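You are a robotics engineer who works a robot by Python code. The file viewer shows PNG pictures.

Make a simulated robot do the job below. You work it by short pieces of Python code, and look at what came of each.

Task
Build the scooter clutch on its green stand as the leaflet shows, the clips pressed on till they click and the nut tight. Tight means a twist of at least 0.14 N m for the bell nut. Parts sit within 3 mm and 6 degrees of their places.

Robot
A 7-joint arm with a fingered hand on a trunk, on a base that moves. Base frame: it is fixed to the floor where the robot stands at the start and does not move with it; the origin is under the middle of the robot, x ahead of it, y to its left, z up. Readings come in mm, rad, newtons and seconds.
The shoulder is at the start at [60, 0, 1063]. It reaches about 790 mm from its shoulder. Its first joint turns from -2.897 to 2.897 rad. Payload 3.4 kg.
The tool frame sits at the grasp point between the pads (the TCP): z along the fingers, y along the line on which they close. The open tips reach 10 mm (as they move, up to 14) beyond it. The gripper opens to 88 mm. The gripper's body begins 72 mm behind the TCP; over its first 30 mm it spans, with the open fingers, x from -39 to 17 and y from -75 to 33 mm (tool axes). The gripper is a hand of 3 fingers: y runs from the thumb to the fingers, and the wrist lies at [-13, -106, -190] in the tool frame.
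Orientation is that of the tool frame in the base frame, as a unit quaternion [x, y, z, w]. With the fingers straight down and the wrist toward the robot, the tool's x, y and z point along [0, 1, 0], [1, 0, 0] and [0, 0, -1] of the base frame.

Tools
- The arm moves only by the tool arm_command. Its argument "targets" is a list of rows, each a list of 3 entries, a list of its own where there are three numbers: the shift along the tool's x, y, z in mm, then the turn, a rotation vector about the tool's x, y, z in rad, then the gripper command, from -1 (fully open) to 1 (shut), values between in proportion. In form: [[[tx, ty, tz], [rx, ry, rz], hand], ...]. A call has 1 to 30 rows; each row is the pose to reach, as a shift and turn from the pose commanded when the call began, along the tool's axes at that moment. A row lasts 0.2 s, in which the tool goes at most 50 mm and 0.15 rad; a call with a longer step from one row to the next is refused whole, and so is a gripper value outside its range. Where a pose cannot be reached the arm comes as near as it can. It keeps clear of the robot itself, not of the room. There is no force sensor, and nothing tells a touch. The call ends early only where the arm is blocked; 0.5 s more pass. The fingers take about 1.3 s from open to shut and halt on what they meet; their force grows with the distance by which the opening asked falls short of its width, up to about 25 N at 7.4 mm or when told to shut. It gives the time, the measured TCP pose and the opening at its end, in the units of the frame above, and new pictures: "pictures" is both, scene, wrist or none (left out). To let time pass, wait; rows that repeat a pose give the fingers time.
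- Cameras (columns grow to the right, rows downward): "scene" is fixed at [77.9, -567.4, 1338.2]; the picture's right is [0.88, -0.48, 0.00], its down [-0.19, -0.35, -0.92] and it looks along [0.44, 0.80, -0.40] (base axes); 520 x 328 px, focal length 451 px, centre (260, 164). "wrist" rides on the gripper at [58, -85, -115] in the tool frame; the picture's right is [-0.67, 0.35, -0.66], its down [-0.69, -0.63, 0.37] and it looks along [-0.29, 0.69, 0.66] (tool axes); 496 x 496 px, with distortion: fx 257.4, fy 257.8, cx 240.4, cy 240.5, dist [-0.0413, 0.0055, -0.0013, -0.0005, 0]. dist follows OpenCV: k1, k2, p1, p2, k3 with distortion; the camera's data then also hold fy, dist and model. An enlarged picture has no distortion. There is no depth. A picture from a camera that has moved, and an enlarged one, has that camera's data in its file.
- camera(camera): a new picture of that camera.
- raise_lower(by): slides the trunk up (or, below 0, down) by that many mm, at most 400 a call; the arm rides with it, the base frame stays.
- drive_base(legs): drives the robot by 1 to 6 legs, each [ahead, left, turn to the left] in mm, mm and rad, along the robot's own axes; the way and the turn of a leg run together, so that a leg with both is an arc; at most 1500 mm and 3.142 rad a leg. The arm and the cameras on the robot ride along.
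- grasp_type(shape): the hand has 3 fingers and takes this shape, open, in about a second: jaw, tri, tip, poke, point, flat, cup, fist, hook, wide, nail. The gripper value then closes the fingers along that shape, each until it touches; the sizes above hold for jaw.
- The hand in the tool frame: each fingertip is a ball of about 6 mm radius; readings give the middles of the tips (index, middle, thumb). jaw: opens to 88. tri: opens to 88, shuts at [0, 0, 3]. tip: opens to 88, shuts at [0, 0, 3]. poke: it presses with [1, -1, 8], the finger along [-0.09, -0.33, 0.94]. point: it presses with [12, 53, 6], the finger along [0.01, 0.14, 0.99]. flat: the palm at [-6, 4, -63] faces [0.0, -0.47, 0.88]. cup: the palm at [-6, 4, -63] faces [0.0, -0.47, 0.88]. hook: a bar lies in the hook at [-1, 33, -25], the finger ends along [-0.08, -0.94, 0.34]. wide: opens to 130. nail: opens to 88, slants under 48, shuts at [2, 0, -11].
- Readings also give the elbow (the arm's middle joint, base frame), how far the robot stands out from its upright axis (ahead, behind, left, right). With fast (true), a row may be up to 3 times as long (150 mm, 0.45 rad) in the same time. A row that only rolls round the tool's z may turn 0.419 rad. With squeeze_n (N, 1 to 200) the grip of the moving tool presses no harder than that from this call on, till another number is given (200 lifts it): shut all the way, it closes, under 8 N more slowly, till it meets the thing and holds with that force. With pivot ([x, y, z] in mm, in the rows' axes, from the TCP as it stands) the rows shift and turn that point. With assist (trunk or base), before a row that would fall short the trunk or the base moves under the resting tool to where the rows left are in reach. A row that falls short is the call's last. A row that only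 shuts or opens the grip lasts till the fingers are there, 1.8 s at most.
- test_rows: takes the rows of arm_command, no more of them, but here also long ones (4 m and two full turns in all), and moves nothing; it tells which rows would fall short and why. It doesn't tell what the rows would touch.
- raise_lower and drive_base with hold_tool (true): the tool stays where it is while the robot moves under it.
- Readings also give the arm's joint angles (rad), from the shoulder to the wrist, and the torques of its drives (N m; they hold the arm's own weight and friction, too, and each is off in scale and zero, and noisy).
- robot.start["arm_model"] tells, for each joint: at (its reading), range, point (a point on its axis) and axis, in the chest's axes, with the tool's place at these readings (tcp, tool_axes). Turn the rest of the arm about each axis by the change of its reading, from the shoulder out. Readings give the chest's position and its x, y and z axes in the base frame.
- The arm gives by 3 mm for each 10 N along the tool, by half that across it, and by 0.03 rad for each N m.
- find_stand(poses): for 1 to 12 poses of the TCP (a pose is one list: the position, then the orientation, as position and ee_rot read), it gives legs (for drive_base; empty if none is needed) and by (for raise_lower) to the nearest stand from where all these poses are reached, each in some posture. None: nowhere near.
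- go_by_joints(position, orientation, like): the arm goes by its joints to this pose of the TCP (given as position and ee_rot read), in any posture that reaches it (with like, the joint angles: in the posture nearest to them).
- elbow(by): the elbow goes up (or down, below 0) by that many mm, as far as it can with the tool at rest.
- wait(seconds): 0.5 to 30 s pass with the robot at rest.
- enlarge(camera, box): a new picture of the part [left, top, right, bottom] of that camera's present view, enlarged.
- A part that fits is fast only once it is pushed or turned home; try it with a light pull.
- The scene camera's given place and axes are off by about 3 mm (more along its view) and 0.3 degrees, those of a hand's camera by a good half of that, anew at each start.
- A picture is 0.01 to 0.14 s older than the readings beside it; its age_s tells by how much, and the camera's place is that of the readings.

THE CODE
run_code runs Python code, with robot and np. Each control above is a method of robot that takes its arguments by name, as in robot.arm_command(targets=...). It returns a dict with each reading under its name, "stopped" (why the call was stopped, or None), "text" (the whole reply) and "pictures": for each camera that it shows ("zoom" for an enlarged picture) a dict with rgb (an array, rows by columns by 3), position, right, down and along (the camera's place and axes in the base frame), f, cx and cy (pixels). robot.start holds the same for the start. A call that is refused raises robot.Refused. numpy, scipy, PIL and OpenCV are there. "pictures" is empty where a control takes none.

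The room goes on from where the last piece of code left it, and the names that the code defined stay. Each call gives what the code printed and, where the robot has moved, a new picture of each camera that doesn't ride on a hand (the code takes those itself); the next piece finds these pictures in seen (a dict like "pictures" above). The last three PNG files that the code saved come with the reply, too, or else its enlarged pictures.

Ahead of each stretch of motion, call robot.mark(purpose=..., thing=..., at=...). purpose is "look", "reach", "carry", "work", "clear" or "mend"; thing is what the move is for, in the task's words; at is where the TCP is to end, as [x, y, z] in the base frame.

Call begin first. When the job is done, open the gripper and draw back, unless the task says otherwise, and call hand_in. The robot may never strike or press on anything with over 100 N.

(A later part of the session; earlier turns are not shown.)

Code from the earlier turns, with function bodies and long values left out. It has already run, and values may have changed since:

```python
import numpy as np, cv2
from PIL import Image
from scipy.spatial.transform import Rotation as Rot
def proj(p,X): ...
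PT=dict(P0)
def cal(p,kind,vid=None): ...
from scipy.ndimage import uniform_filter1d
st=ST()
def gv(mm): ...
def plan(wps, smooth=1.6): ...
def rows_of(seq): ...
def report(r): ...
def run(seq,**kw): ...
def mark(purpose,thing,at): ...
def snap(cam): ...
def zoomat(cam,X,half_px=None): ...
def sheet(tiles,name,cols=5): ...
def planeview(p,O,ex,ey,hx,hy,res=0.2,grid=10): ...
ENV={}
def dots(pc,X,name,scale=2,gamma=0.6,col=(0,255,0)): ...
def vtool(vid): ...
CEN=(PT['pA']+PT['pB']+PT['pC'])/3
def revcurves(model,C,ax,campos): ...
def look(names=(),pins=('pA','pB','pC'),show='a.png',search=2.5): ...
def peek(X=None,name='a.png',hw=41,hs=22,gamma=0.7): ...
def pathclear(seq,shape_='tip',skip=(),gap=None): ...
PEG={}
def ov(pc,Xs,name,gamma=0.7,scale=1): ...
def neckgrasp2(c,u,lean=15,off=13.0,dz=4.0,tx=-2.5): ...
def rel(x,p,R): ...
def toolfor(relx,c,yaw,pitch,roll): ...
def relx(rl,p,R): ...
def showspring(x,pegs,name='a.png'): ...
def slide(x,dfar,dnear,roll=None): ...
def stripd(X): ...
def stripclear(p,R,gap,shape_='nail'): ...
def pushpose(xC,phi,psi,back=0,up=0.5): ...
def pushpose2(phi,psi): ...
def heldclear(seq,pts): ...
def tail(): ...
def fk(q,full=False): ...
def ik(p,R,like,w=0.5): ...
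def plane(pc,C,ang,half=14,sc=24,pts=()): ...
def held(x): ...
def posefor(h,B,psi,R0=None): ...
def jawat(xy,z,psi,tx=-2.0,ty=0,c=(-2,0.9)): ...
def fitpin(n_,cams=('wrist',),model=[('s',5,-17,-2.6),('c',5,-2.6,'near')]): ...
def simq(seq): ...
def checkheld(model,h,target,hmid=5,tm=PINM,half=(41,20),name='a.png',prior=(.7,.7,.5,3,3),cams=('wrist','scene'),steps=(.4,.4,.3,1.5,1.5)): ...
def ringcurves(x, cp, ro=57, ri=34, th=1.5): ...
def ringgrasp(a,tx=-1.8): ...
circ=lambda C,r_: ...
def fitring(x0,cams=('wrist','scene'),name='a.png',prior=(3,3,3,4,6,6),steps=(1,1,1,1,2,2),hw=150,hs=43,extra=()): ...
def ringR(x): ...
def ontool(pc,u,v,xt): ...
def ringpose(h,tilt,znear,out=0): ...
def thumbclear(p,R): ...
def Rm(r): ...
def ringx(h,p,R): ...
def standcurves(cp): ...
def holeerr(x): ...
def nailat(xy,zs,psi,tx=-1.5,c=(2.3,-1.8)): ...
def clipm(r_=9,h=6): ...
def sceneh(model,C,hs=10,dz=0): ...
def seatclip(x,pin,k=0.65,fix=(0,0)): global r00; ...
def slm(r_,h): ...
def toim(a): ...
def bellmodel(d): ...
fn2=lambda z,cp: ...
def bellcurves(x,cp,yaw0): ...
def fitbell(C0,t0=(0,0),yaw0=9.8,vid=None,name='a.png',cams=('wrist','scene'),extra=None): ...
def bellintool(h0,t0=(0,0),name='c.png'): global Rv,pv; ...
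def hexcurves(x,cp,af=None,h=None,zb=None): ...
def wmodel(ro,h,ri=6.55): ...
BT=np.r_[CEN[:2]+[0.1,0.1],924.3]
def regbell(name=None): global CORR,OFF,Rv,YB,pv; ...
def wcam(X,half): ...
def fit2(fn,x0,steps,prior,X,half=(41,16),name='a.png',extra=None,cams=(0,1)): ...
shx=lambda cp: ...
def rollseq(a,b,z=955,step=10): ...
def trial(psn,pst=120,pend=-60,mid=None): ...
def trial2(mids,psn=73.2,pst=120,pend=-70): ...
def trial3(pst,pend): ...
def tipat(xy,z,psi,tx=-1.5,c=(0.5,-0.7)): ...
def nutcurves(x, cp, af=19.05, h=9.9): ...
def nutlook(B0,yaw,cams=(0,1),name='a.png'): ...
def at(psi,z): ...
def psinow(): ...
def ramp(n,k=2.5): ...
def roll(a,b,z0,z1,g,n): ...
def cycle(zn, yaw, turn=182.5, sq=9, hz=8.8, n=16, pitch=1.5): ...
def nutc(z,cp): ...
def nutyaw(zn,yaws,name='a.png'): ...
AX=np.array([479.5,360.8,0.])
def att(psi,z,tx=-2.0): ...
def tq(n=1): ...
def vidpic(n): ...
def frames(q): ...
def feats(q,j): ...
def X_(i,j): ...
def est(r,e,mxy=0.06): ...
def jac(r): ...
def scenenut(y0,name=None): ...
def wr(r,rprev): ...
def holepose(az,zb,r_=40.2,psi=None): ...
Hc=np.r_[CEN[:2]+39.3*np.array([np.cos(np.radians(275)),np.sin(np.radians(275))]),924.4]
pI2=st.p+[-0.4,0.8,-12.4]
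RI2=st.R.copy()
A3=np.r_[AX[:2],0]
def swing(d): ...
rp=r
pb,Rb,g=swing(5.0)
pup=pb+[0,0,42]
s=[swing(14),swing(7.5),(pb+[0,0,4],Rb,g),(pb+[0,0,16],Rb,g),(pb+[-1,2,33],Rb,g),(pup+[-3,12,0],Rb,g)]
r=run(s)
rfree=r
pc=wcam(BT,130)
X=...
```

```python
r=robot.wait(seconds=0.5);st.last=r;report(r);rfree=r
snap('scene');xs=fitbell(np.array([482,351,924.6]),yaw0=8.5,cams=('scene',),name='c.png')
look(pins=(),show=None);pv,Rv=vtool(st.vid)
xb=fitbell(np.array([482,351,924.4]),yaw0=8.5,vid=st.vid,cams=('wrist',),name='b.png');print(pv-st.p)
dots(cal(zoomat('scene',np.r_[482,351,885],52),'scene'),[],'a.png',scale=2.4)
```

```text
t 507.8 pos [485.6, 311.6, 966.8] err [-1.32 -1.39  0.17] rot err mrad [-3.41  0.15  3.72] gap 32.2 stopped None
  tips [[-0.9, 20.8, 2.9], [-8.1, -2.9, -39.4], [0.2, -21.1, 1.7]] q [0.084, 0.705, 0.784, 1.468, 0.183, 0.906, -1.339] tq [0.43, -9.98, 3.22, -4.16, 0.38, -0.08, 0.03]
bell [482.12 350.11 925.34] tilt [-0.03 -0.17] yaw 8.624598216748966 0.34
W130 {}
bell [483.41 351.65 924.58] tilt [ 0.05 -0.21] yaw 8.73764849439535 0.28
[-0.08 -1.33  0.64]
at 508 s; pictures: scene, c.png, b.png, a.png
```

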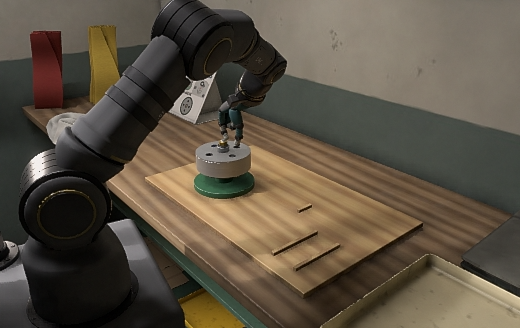

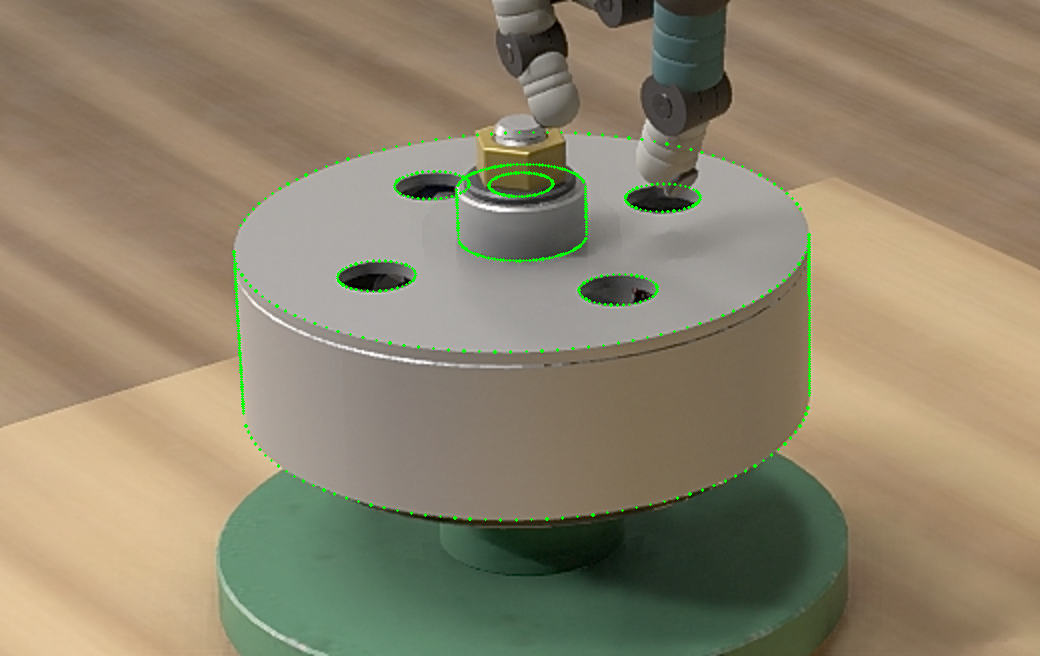

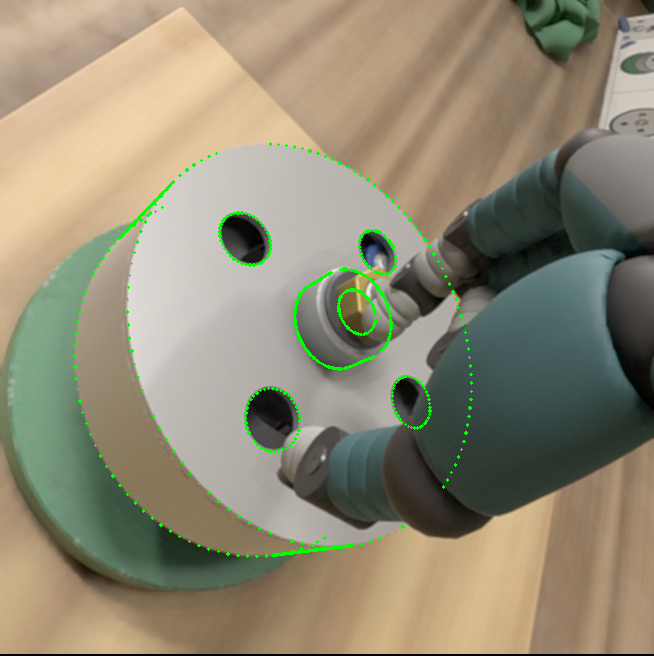

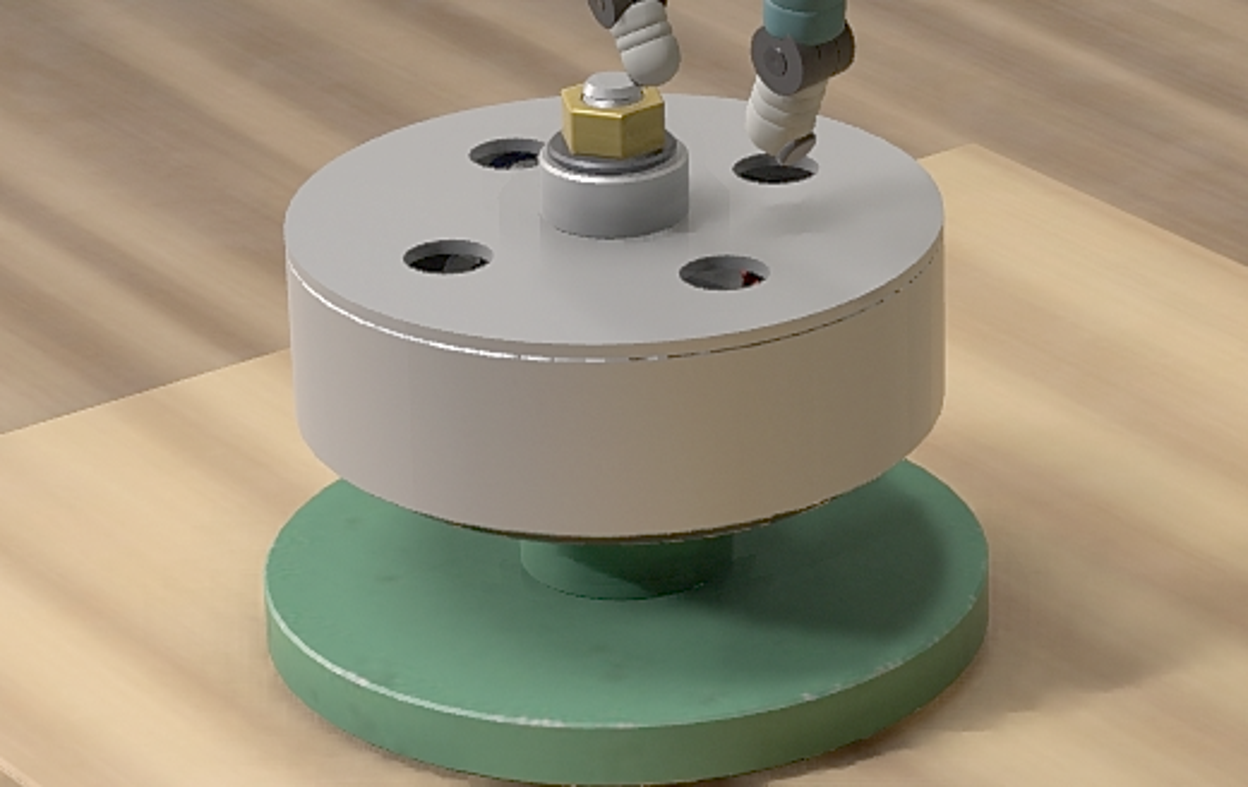

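```python
CEN0=CEN.copy();PT0={k:np.array(v).copy() for k,v in PT.items()}
CEN=np.r_[482.9,351.5,CEN0[2]];SH=np.r_[CEN[:2],953.0];BT=np.r_[CEN[:2],924.4];YB=8.7
for k in('shaft','green','bell','hub','nut'):ENV[k]=(CEN[:2],)+tuple(ENV[k][1:])
regbell()
print(type(PEG),PEG if len(str(PEG))<700 else str(PEG)[:700])
def moved(X,d):
    return CEN*[1,1,0]+(np.array(X)-CEN0*[1,1,0])@Rot.from_euler('z',d,degrees=True).as_matrix().T
def holeviews(d,name='a.png',sname='b.png'):
    T=[];S=[]
    for k in range(4):
        a=np.radians(YB+90*k);H=np.r_[CEN[:2]+39.3*np.array([np.cos(a),np.sin(a)]),924.4]
        for cam,L_ in(('wrist',T),('scene',S)):
            pc=wcam(H,22) if cam=='wrist' else cal(zoomat('scene',H,7),'scene');cp=np.array(pc['position'])
            X=np.concatenate([revcurves([('c',9,0,'all'),('c',2.4,0,'all')],moved(PT0[n],d),[0,0,1],cp)[0] for n in('pA','pB','pC')]+[revcurves([('c',35,0,'all')],np.r_[CEN[:2],911],[0,0,1],cp)[0]])
            L_.append(ov(pc,[(X,(255,255,0))],None,gamma=.4,scale=0.95))
    sheet(T,name)
    if sname: sheet(S,sname)
holeviews(3.6)
zs2,_=scenenut(45,'c.png')
```

```text
W131 {}
reg score 0.28 corr [-0.5  -0.16 -0.26] bell yaw 8.782556415150303 OFF [-0.58 -1.5   0.38]
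<class 'dict'> {('C', 1): array([493.5 , 389.53, 899.26]), ('C', 2): array([512.72, 358.22, 899.26]), ('A', 1): array([443.48, 357.15, 899.26]), ('A', 2): array([461.8 , 389.36, 899.26]), ('B', 1): array([496.81, 331.47, 899.26]), ('B', 2): array([460.28, 330.54, 899.26])}
scene nut [939.54  43.78   0.24] 0.2876342343217625
at 508 s; pictures: a.png, b.png, c.png
```

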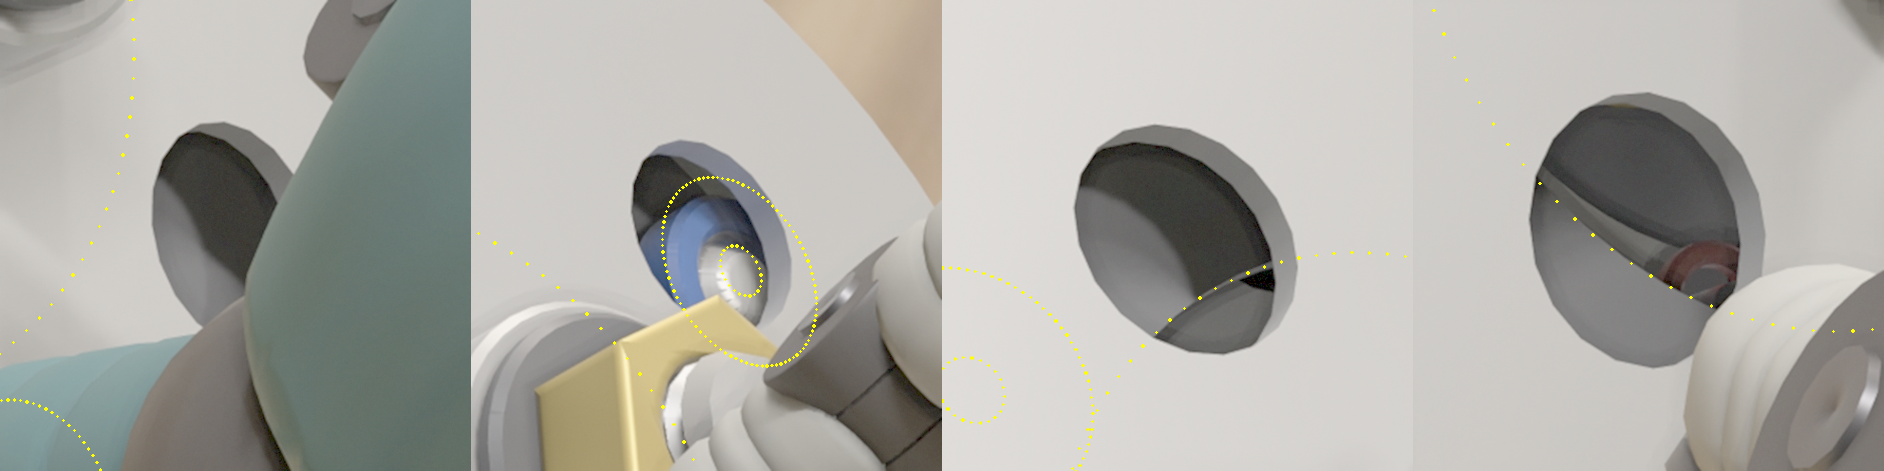

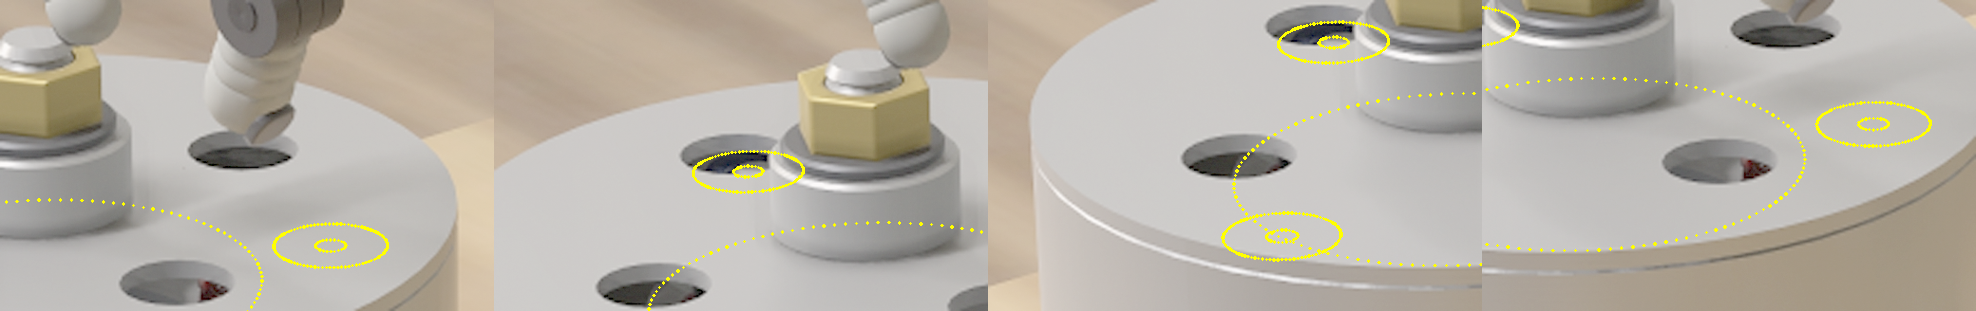

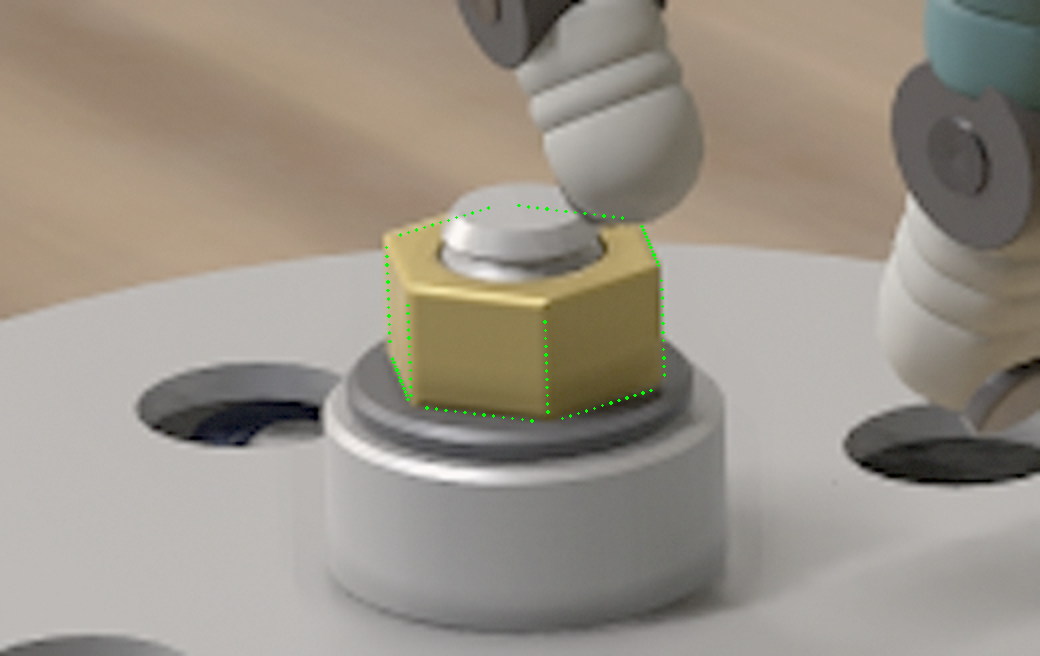

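```python
AX=np.r_[CEN[:2]+[1.5,1.5],0];OFF=np.array([-0.8,-1.4,0.3]);rp=st.last
pn,Rn=att(42,949.2,tx=-1.5)
seq=plan([dict(p=pn+[0,-6,19],R=att(55,0,tx=-1.5)[1],g=gv(35),w=0.13),dict(p=pn+[0,0,13],R=Rn,v=12,w=0.13),dict(p=pn,v=9,g=gv(30))],smooth=1.2)
print(len(seq),pathclear(seq,'tip'))
s=seq+[(pn,Rn,1.)]*2+[att(42+64*u,949.2,tx=-1.5)+(1.,) for u in ramp(10,1.5)]
print(len(s),robot.test_rows(targets=rows_of(s))['text'][:40])
mark('mend','bell nut',s[-1][0])
r=run(s,squeeze_n=25)
wr(r,rp)
snap('scene');xs=fitbell(BT,yaw0=10,cams=('scene',),name='b.png');YB=10+xs[5]
z=nutyaw(939.6,[48,63,78,93])
```

```text
11 [(3.3, 'index', 'nut', 10), (4.2, 'index', 'nut', 9), (6.5, 'index', 'shaft', 2)]
23 every row is in reach
fingertips at the 
t 514.1 pos [484.0, 351.1, 949.3] err [-1.65 -1.16  0.13] rot err mrad [2.02 0.59 3.69] gap 11.8 stopped None
  tips [[-0.3, 11.9, 4.2], [-7.8, -1.9, -49.1], [-1.5, -11.7, 1.2]] q [0.002, 0.876, 0.859, 1.319, 0.026, 0.939, -1.3] tq [2.22, -11.83, 3.07, -5.41, -0.24, -0.51, -0.13]
F [ 3.6 -1.7  0.7] Mz 0.11
bell [483.3  353.25 923.57] tilt [-0.01 -0.28] yaw 12.86531842997826 0.34
W132 {}
reg score 0.28 corr [ 0.44 -0.   -0.04] bell yaw 12.600110494324039 OFF [-2.1  -0.86  0.46]
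nut z 940.31 yaw 107.5 lag 1.5 score 0.24
at 514 s; pictures: scene, b.png, a.png
```

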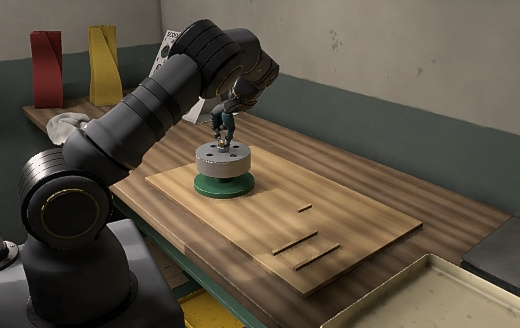

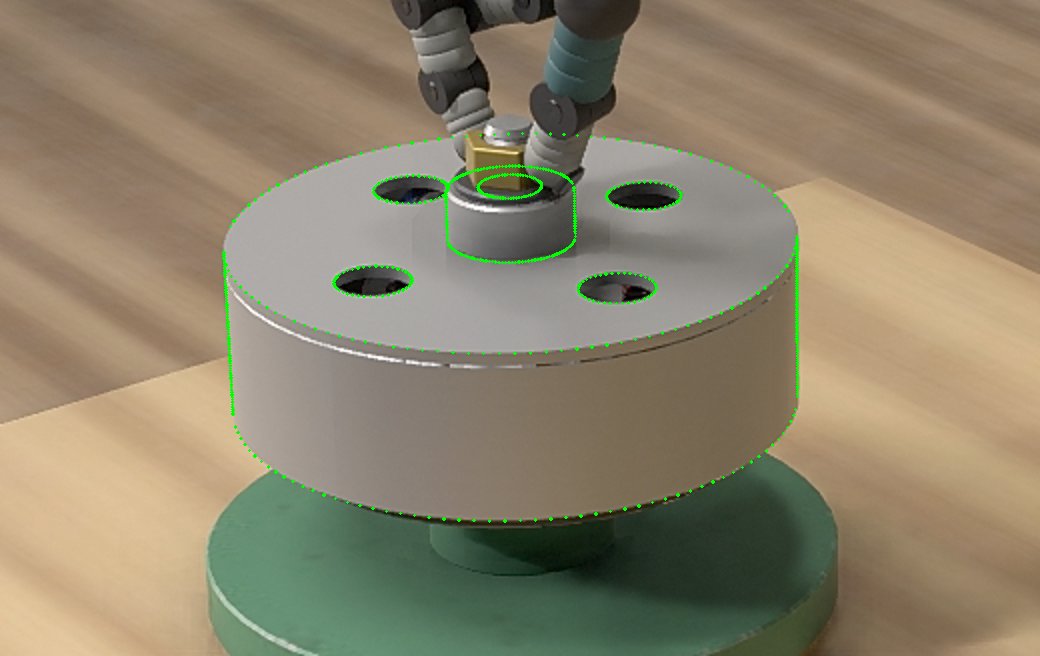

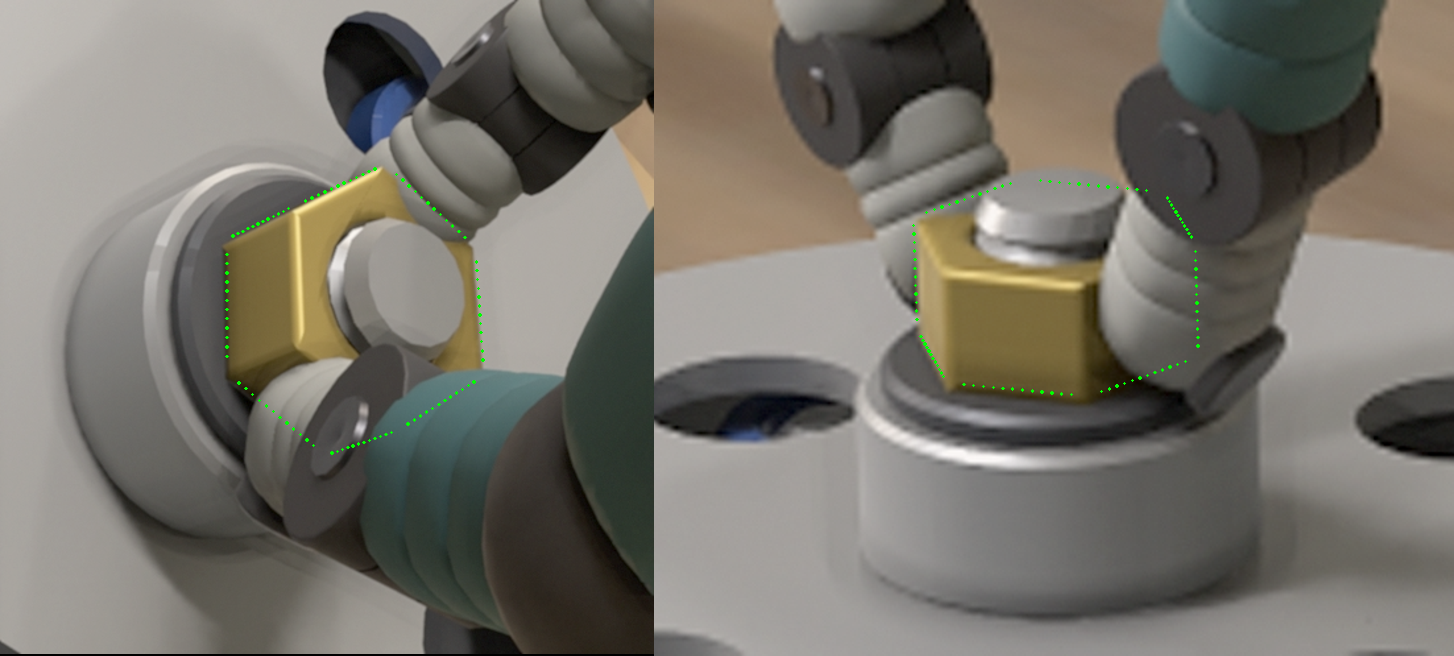

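```python
holeviews(3.6,sname=None)
ims=[]
for n,C in((104,CEN0),(130,CEN),(132,CEN)):
    b,vid=vidpic(n);pc=dict(cal(b,'wrist',vid))
    im=planeview(pc,np.r_[C[:2],846.5]+[-25,-25,0],[0,-1,0],[-1,0,0],62,62,res=0.2,grid=10)
    ims.append(Image.fromarray((255*(np.array(im)/255.)**0.7).astype(np.uint8)))
sheet(ims,'b.png')
dots(cal(zoomat('scene',np.r_[482,351,885],52),'scene'),[],'c.png',scale=2.4)
```

```text
at 514 s; pictures: a.png, b.png, c.png
```

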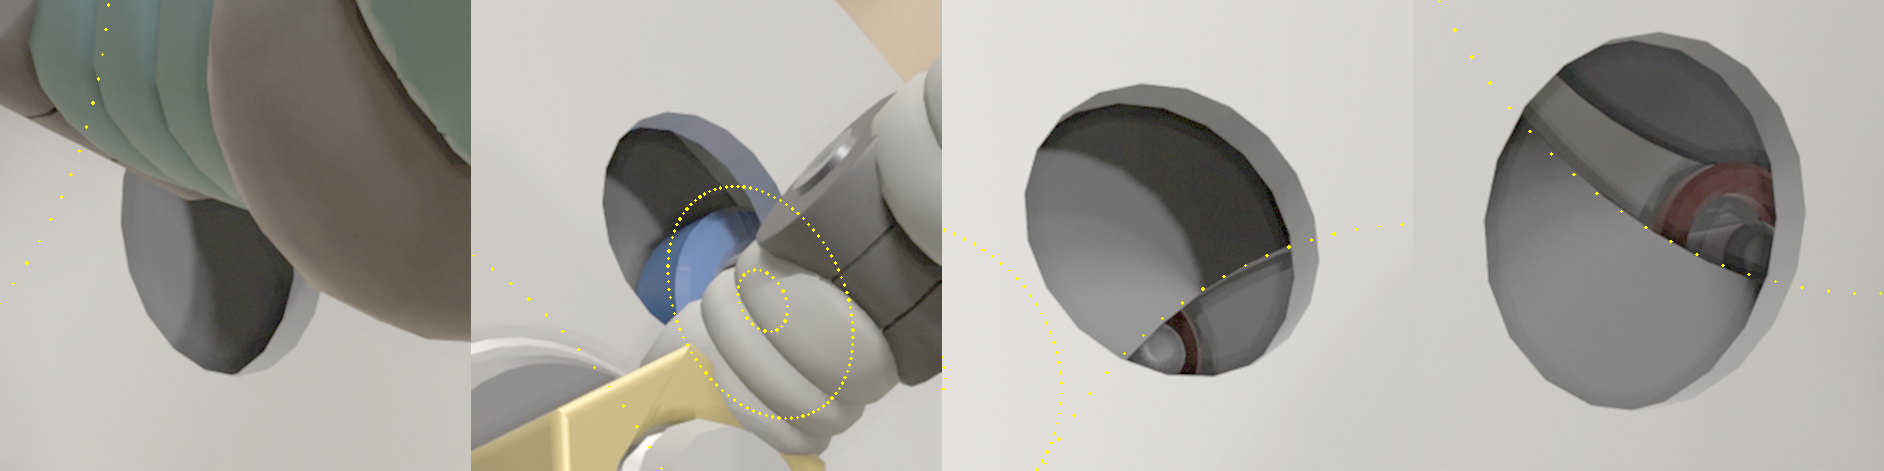

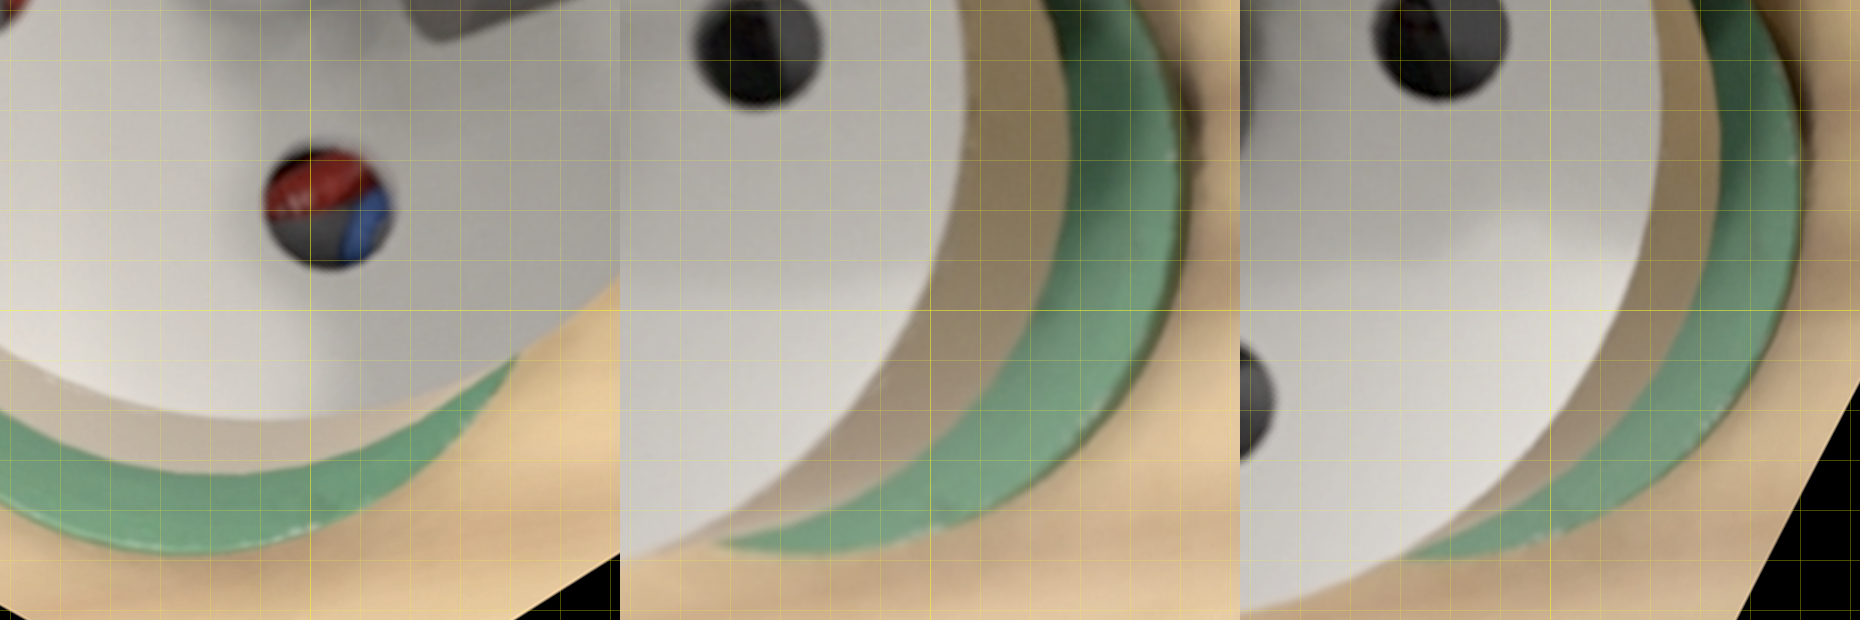

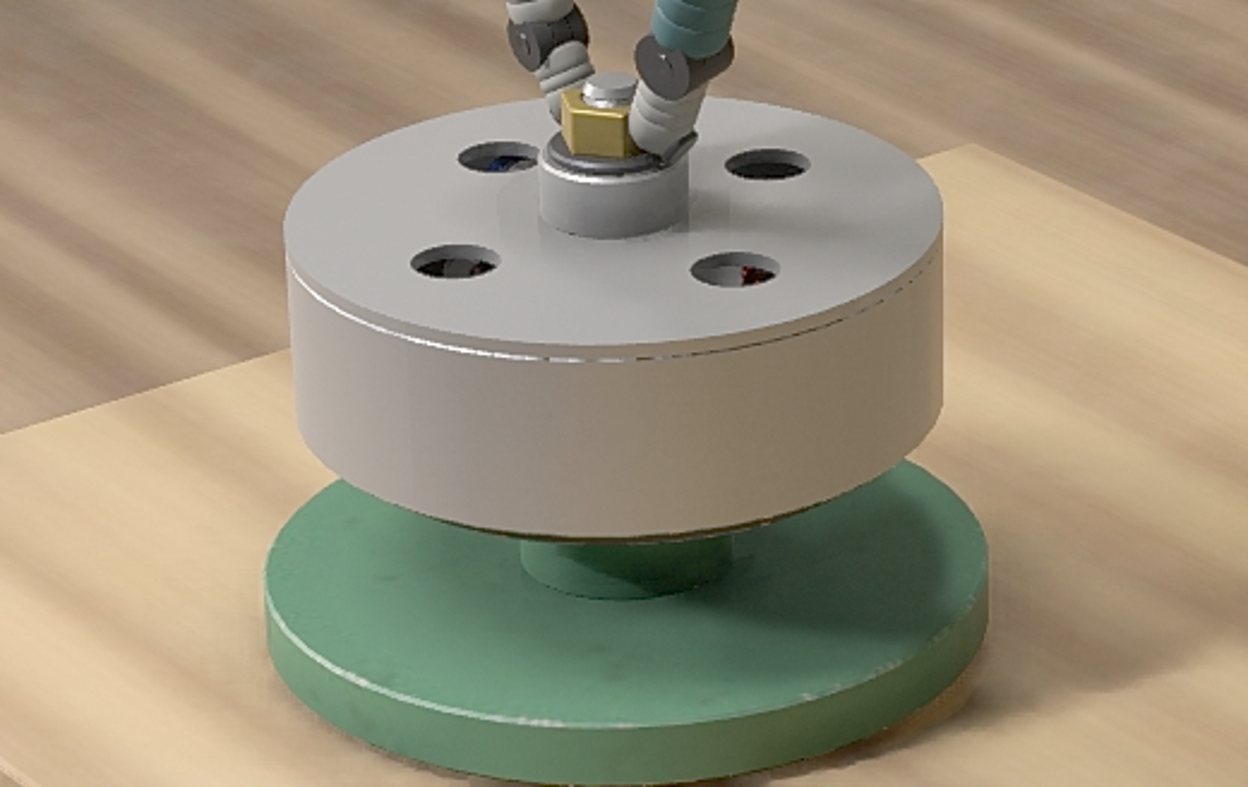

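```python
zs3,psN3=scenenut(47.5,'b.png')
def nuth(ps,yaw):
    # height of the nut's front edges against the hub's and shaft's edges, in one picture
    cp=np.array(ps['position']);rt=np.array(ps['right'])*[1,1,0];out=[]
    A=np.radians(yaw+30+60*np.arange(7));V=CEN*[1,1,0]+10.9*np.c_[np.cos(A),np.sin(A),0*A]
    i=int(np.argmax([(cp-V[k])[:2]@((V[k]+V[k+1])/2-CEN)[:2] for k in range(6)]))
    t=np.linspace(.25,.7,25)[:,None];E=V[i]+t*(V[i+1]-V[i])+0.24*rt
    zz=np.arange(932,952,0.05);g=ps['rgb'].astype(np.float32)
    prof=np.array([cv2.remap(g,*(proj(ps,E+[0,0,z]).astype(np.float32).T[:,None]-0.5),cv2.INTER_LINEAR)[0].mean(0) for z in zz])
    yel=prof[:,0]-prof[:,2];d=np.gradient(uniform_filter1d(yel,5));lum=uniform_filter1d(prof.mean(1),5)
    print('nut lower edge %.2f'%zz[np.argmax(d*(zz<943))],'top glint %.2f'%zz[np.argmax(lum*(zz>946)*(zz<950.5))],'hub glint %.2f'%zz[np.argmax(lum*(zz<938))])
nuth(psN3,zs3[1]);nuth(_,zs2[1]) if isinstance(_,dict) else print(type(_))
```

```text
scene nut [939.51  46.34   0.08] 0.24401375021373767
nut lower edge 940.00 top glint 949.30 hub glint 934.85
nut lower edge 940.00 top glint 949.35 hub glint 934.90
at 514 s; pictures: b.png
```

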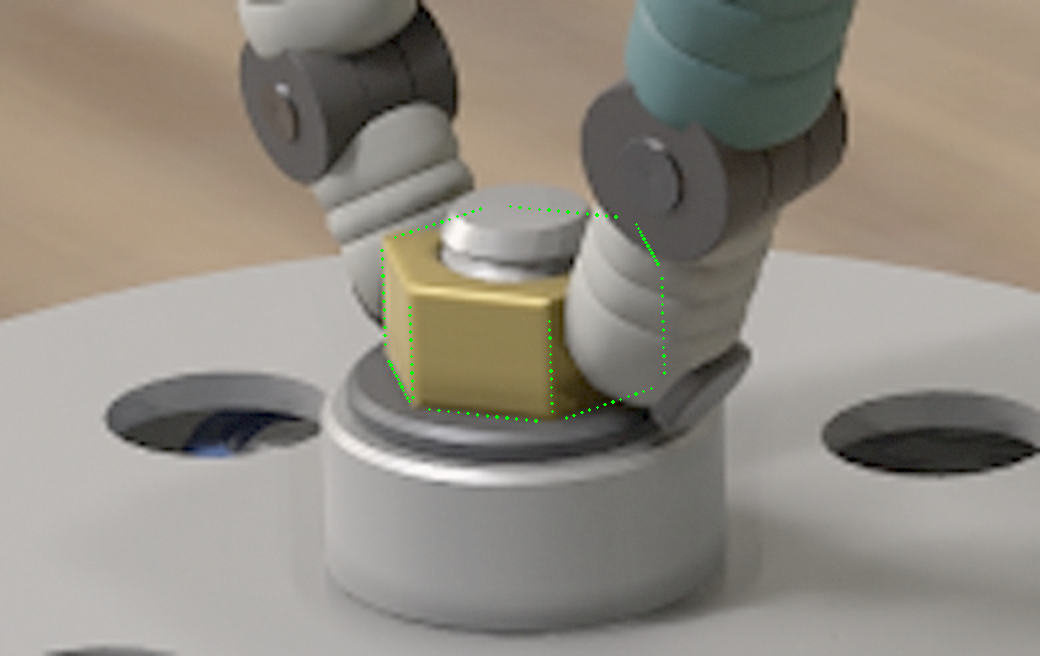

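```python
rp=st.last;a=psinow()
s=[att(a-26*u,949.4,tx=-1.5)+(1.,) for u in ramp(5,1.5)]
mark('work','bell nut',s[-1][0])
r=run(s)
wr(r,rp)
snap('scene');xs=fitbell(BT,yaw0=11,cams=('scene',),name='b.png');YB=11+xs[5]
z=nutyaw(939.6,[80,90,100,110])
```

```text
t 515.6 pos [482.4, 352.2, 949.2] err [-2.8   0.41 -0.17] rot err mrad [-1.74  4.26 14.45] gap 11.3 stopped None
  tips [[1.6, 11.3, 2.7], [-7.8, -1.9, -49.1], [-6.8, -12.1, 0.3]] q [0.002, 0.66, 0.768, 1.597, 0.105, 0.572, -0.941] tq [3.32, -11.01, -0.29, -4.93, -0.68, -0.28, -0.04]
F [ 2.9 -6.5 -0.1] Mz -0.10
bell [482.79 351.38 924.41] tilt [ 0.03 -0.34] yaw 11.90159542845349 0.35
W133 {}
reg score 0.29 corr [ 0.21 -0.69 -0.31] bell yaw 11.609381584980595 OFF [-3.48  0.96 -0.05]
nut z 939.63 yaw 106.6 lag 26.6 score 0.25
at 516 s; pictures: scene, b.png, a.png
```

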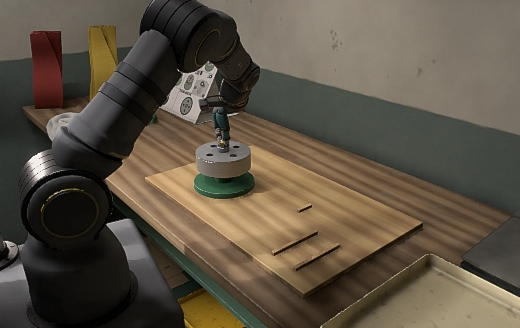

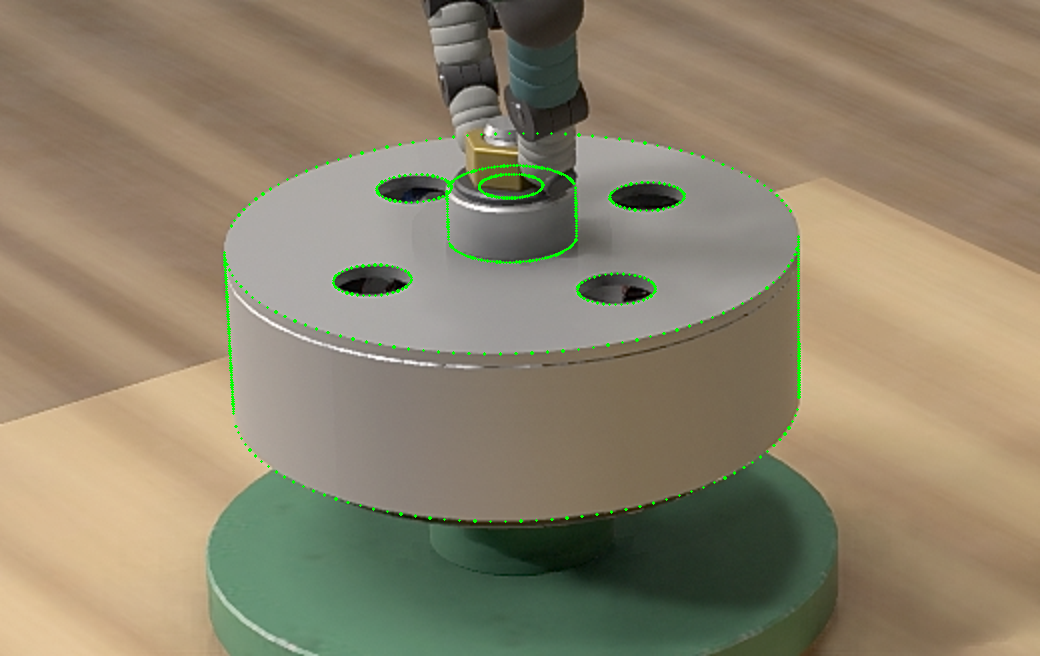

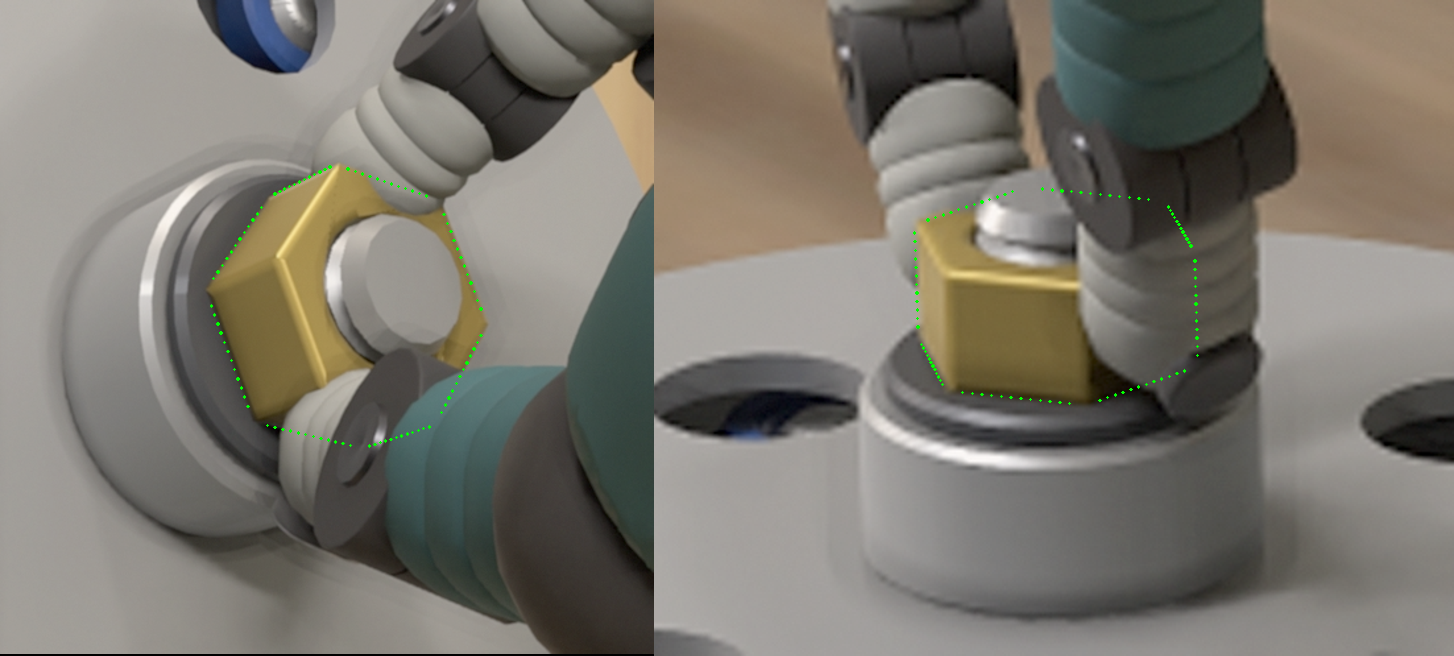

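```python
rp=st.last;a=psinow()
s=[att(a-22*u,949.4-0.3*u,tx=-1.5)+(1.,) for u in ramp(6,1.5)]
mark('work','bell nut',s[-1][0])
r=run(s)
wr(r,rp)
snap('scene');xs=fitbell(BT,yaw0=9,cams=('scene',),name='b.png');YB=9+xs[5]
z=nutyaw(939.6,[76,86,96,106])
```

```text
t 517.1 pos [483.9, 351.7, 949.4] err [-0.79  0.13  0.33] rot err mrad [ 0.22  5.18 13.78] gap 10.5 stopped None
  tips [[0.7, 12.1, 4.4], [-7.8, -1.9, -49.1], [-1.1, -12.8, 2.0]] q [-0.22, 0.48, 0.511, 1.742, 0.086, 0.349, -0.485] tq [0.89, -10.07, 0.55, -3.69, -0.08, 0.1, 0.16]
F [-1.3 -3.9  0.3] Mz -0.20
bell [482.21 350.25 925.05] tilt [-0.03 -0.15] yaw 10.641732331334406 0.34
W134 {}
reg score 0.28 corr [ 0.07  0.64 -0.88] bell yaw 10.294319936455022 OFF [-0.59 -0.11  0.71]
nut z 940.09 yaw 67.4 lag 9.4 score 0.25
at 517 s; pictures: scene, b.png, a.png
```

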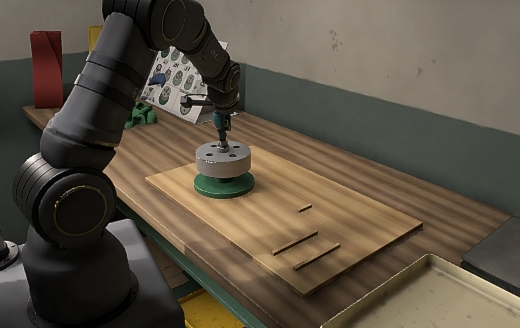

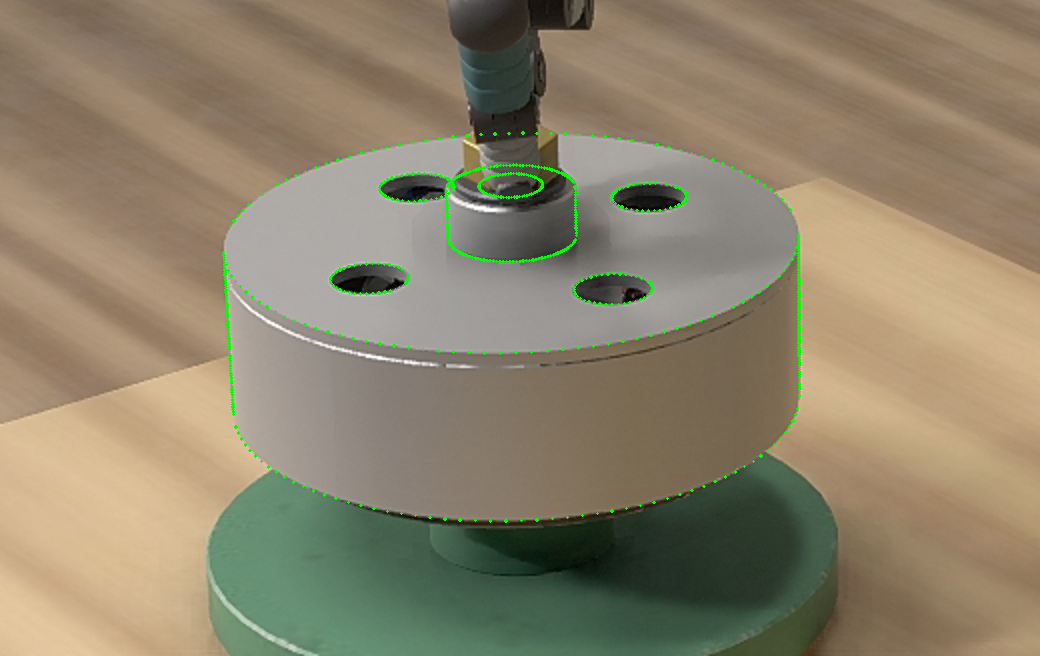

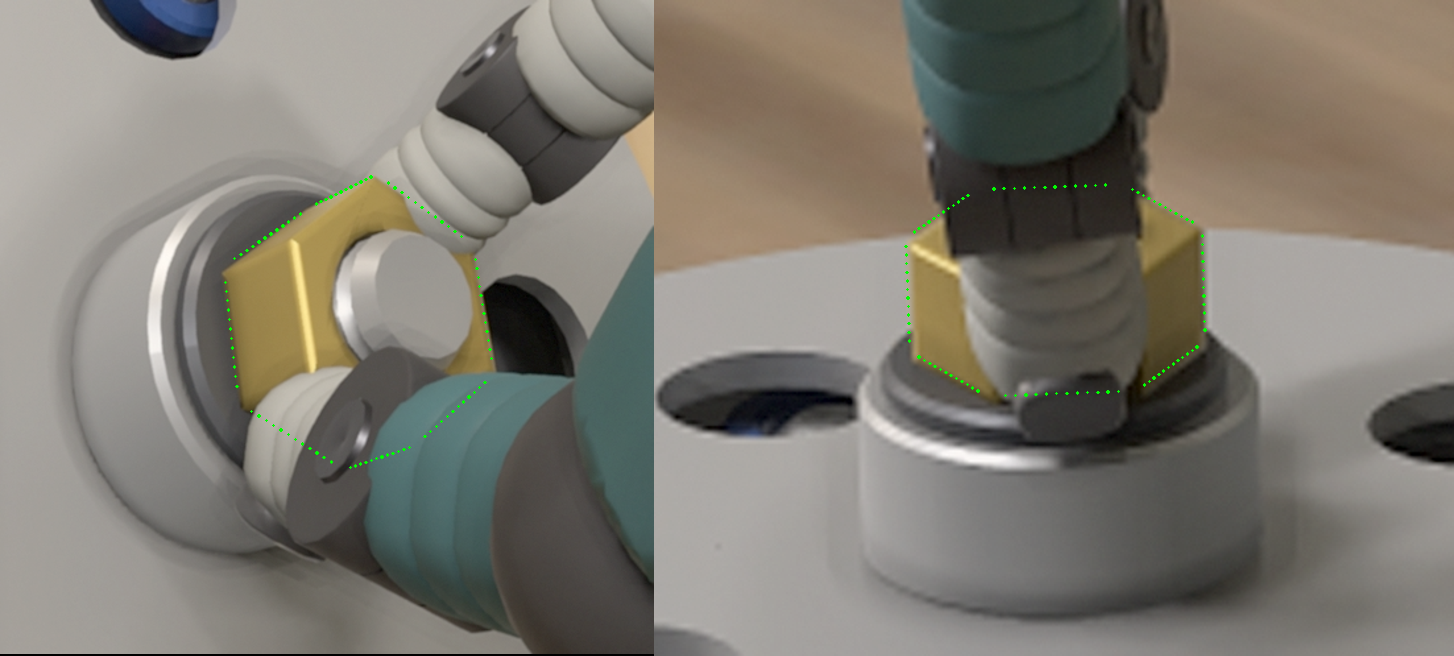

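```python
rp=st.last;a=psinow()
s=[att(a+(114-a)*u,949.2,tx=-1.5)+(1.,) for u in ramp(9,1.5)]
mark('mend','bell nut',s[-1][0])
r=run(s)
wr(r,rp)
snap('scene');xs=fitbell(BT,yaw0=11,cams=('scene',),name='b.png');YB=11+xs[5]
z=nutyaw(939.6,[74,89,104,119])
```

```text
t 519.5 pos [487.2, 351.8, 949.3] err [ 1.46 -0.64  0.13] rot err mrad [-1.28 -1.7  -3.69] gap 10.5 stopped None
  tips [[0.0, 11.9, 3.5], [-7.8, -1.9, -49.1], [8.0, -11.9, 2.1]] q [-0.037, 0.949, 0.874, 1.196, -0.016, 1.072, -1.386] tq [-0.24, -10.77, 3.17, -1.93, 0.12, 1.68, 0.18]
F [-5.4 -5.3 -1.2] Mz 0.10
bell [482.97 352.09 924.19] tilt [-0.08 -0.2 ] yaw 11.929063774276395 0.34
W135 {}
reg score 0.28 corr [-0.2  -0.57  0.46] bell yaw 11.804725962323174 OFF [1.1  0.19 0.46]
nut z 939.92 yaw 88.4 lag -25.6 score 0.19
at 520 s; pictures: scene, b.png, a.png
```

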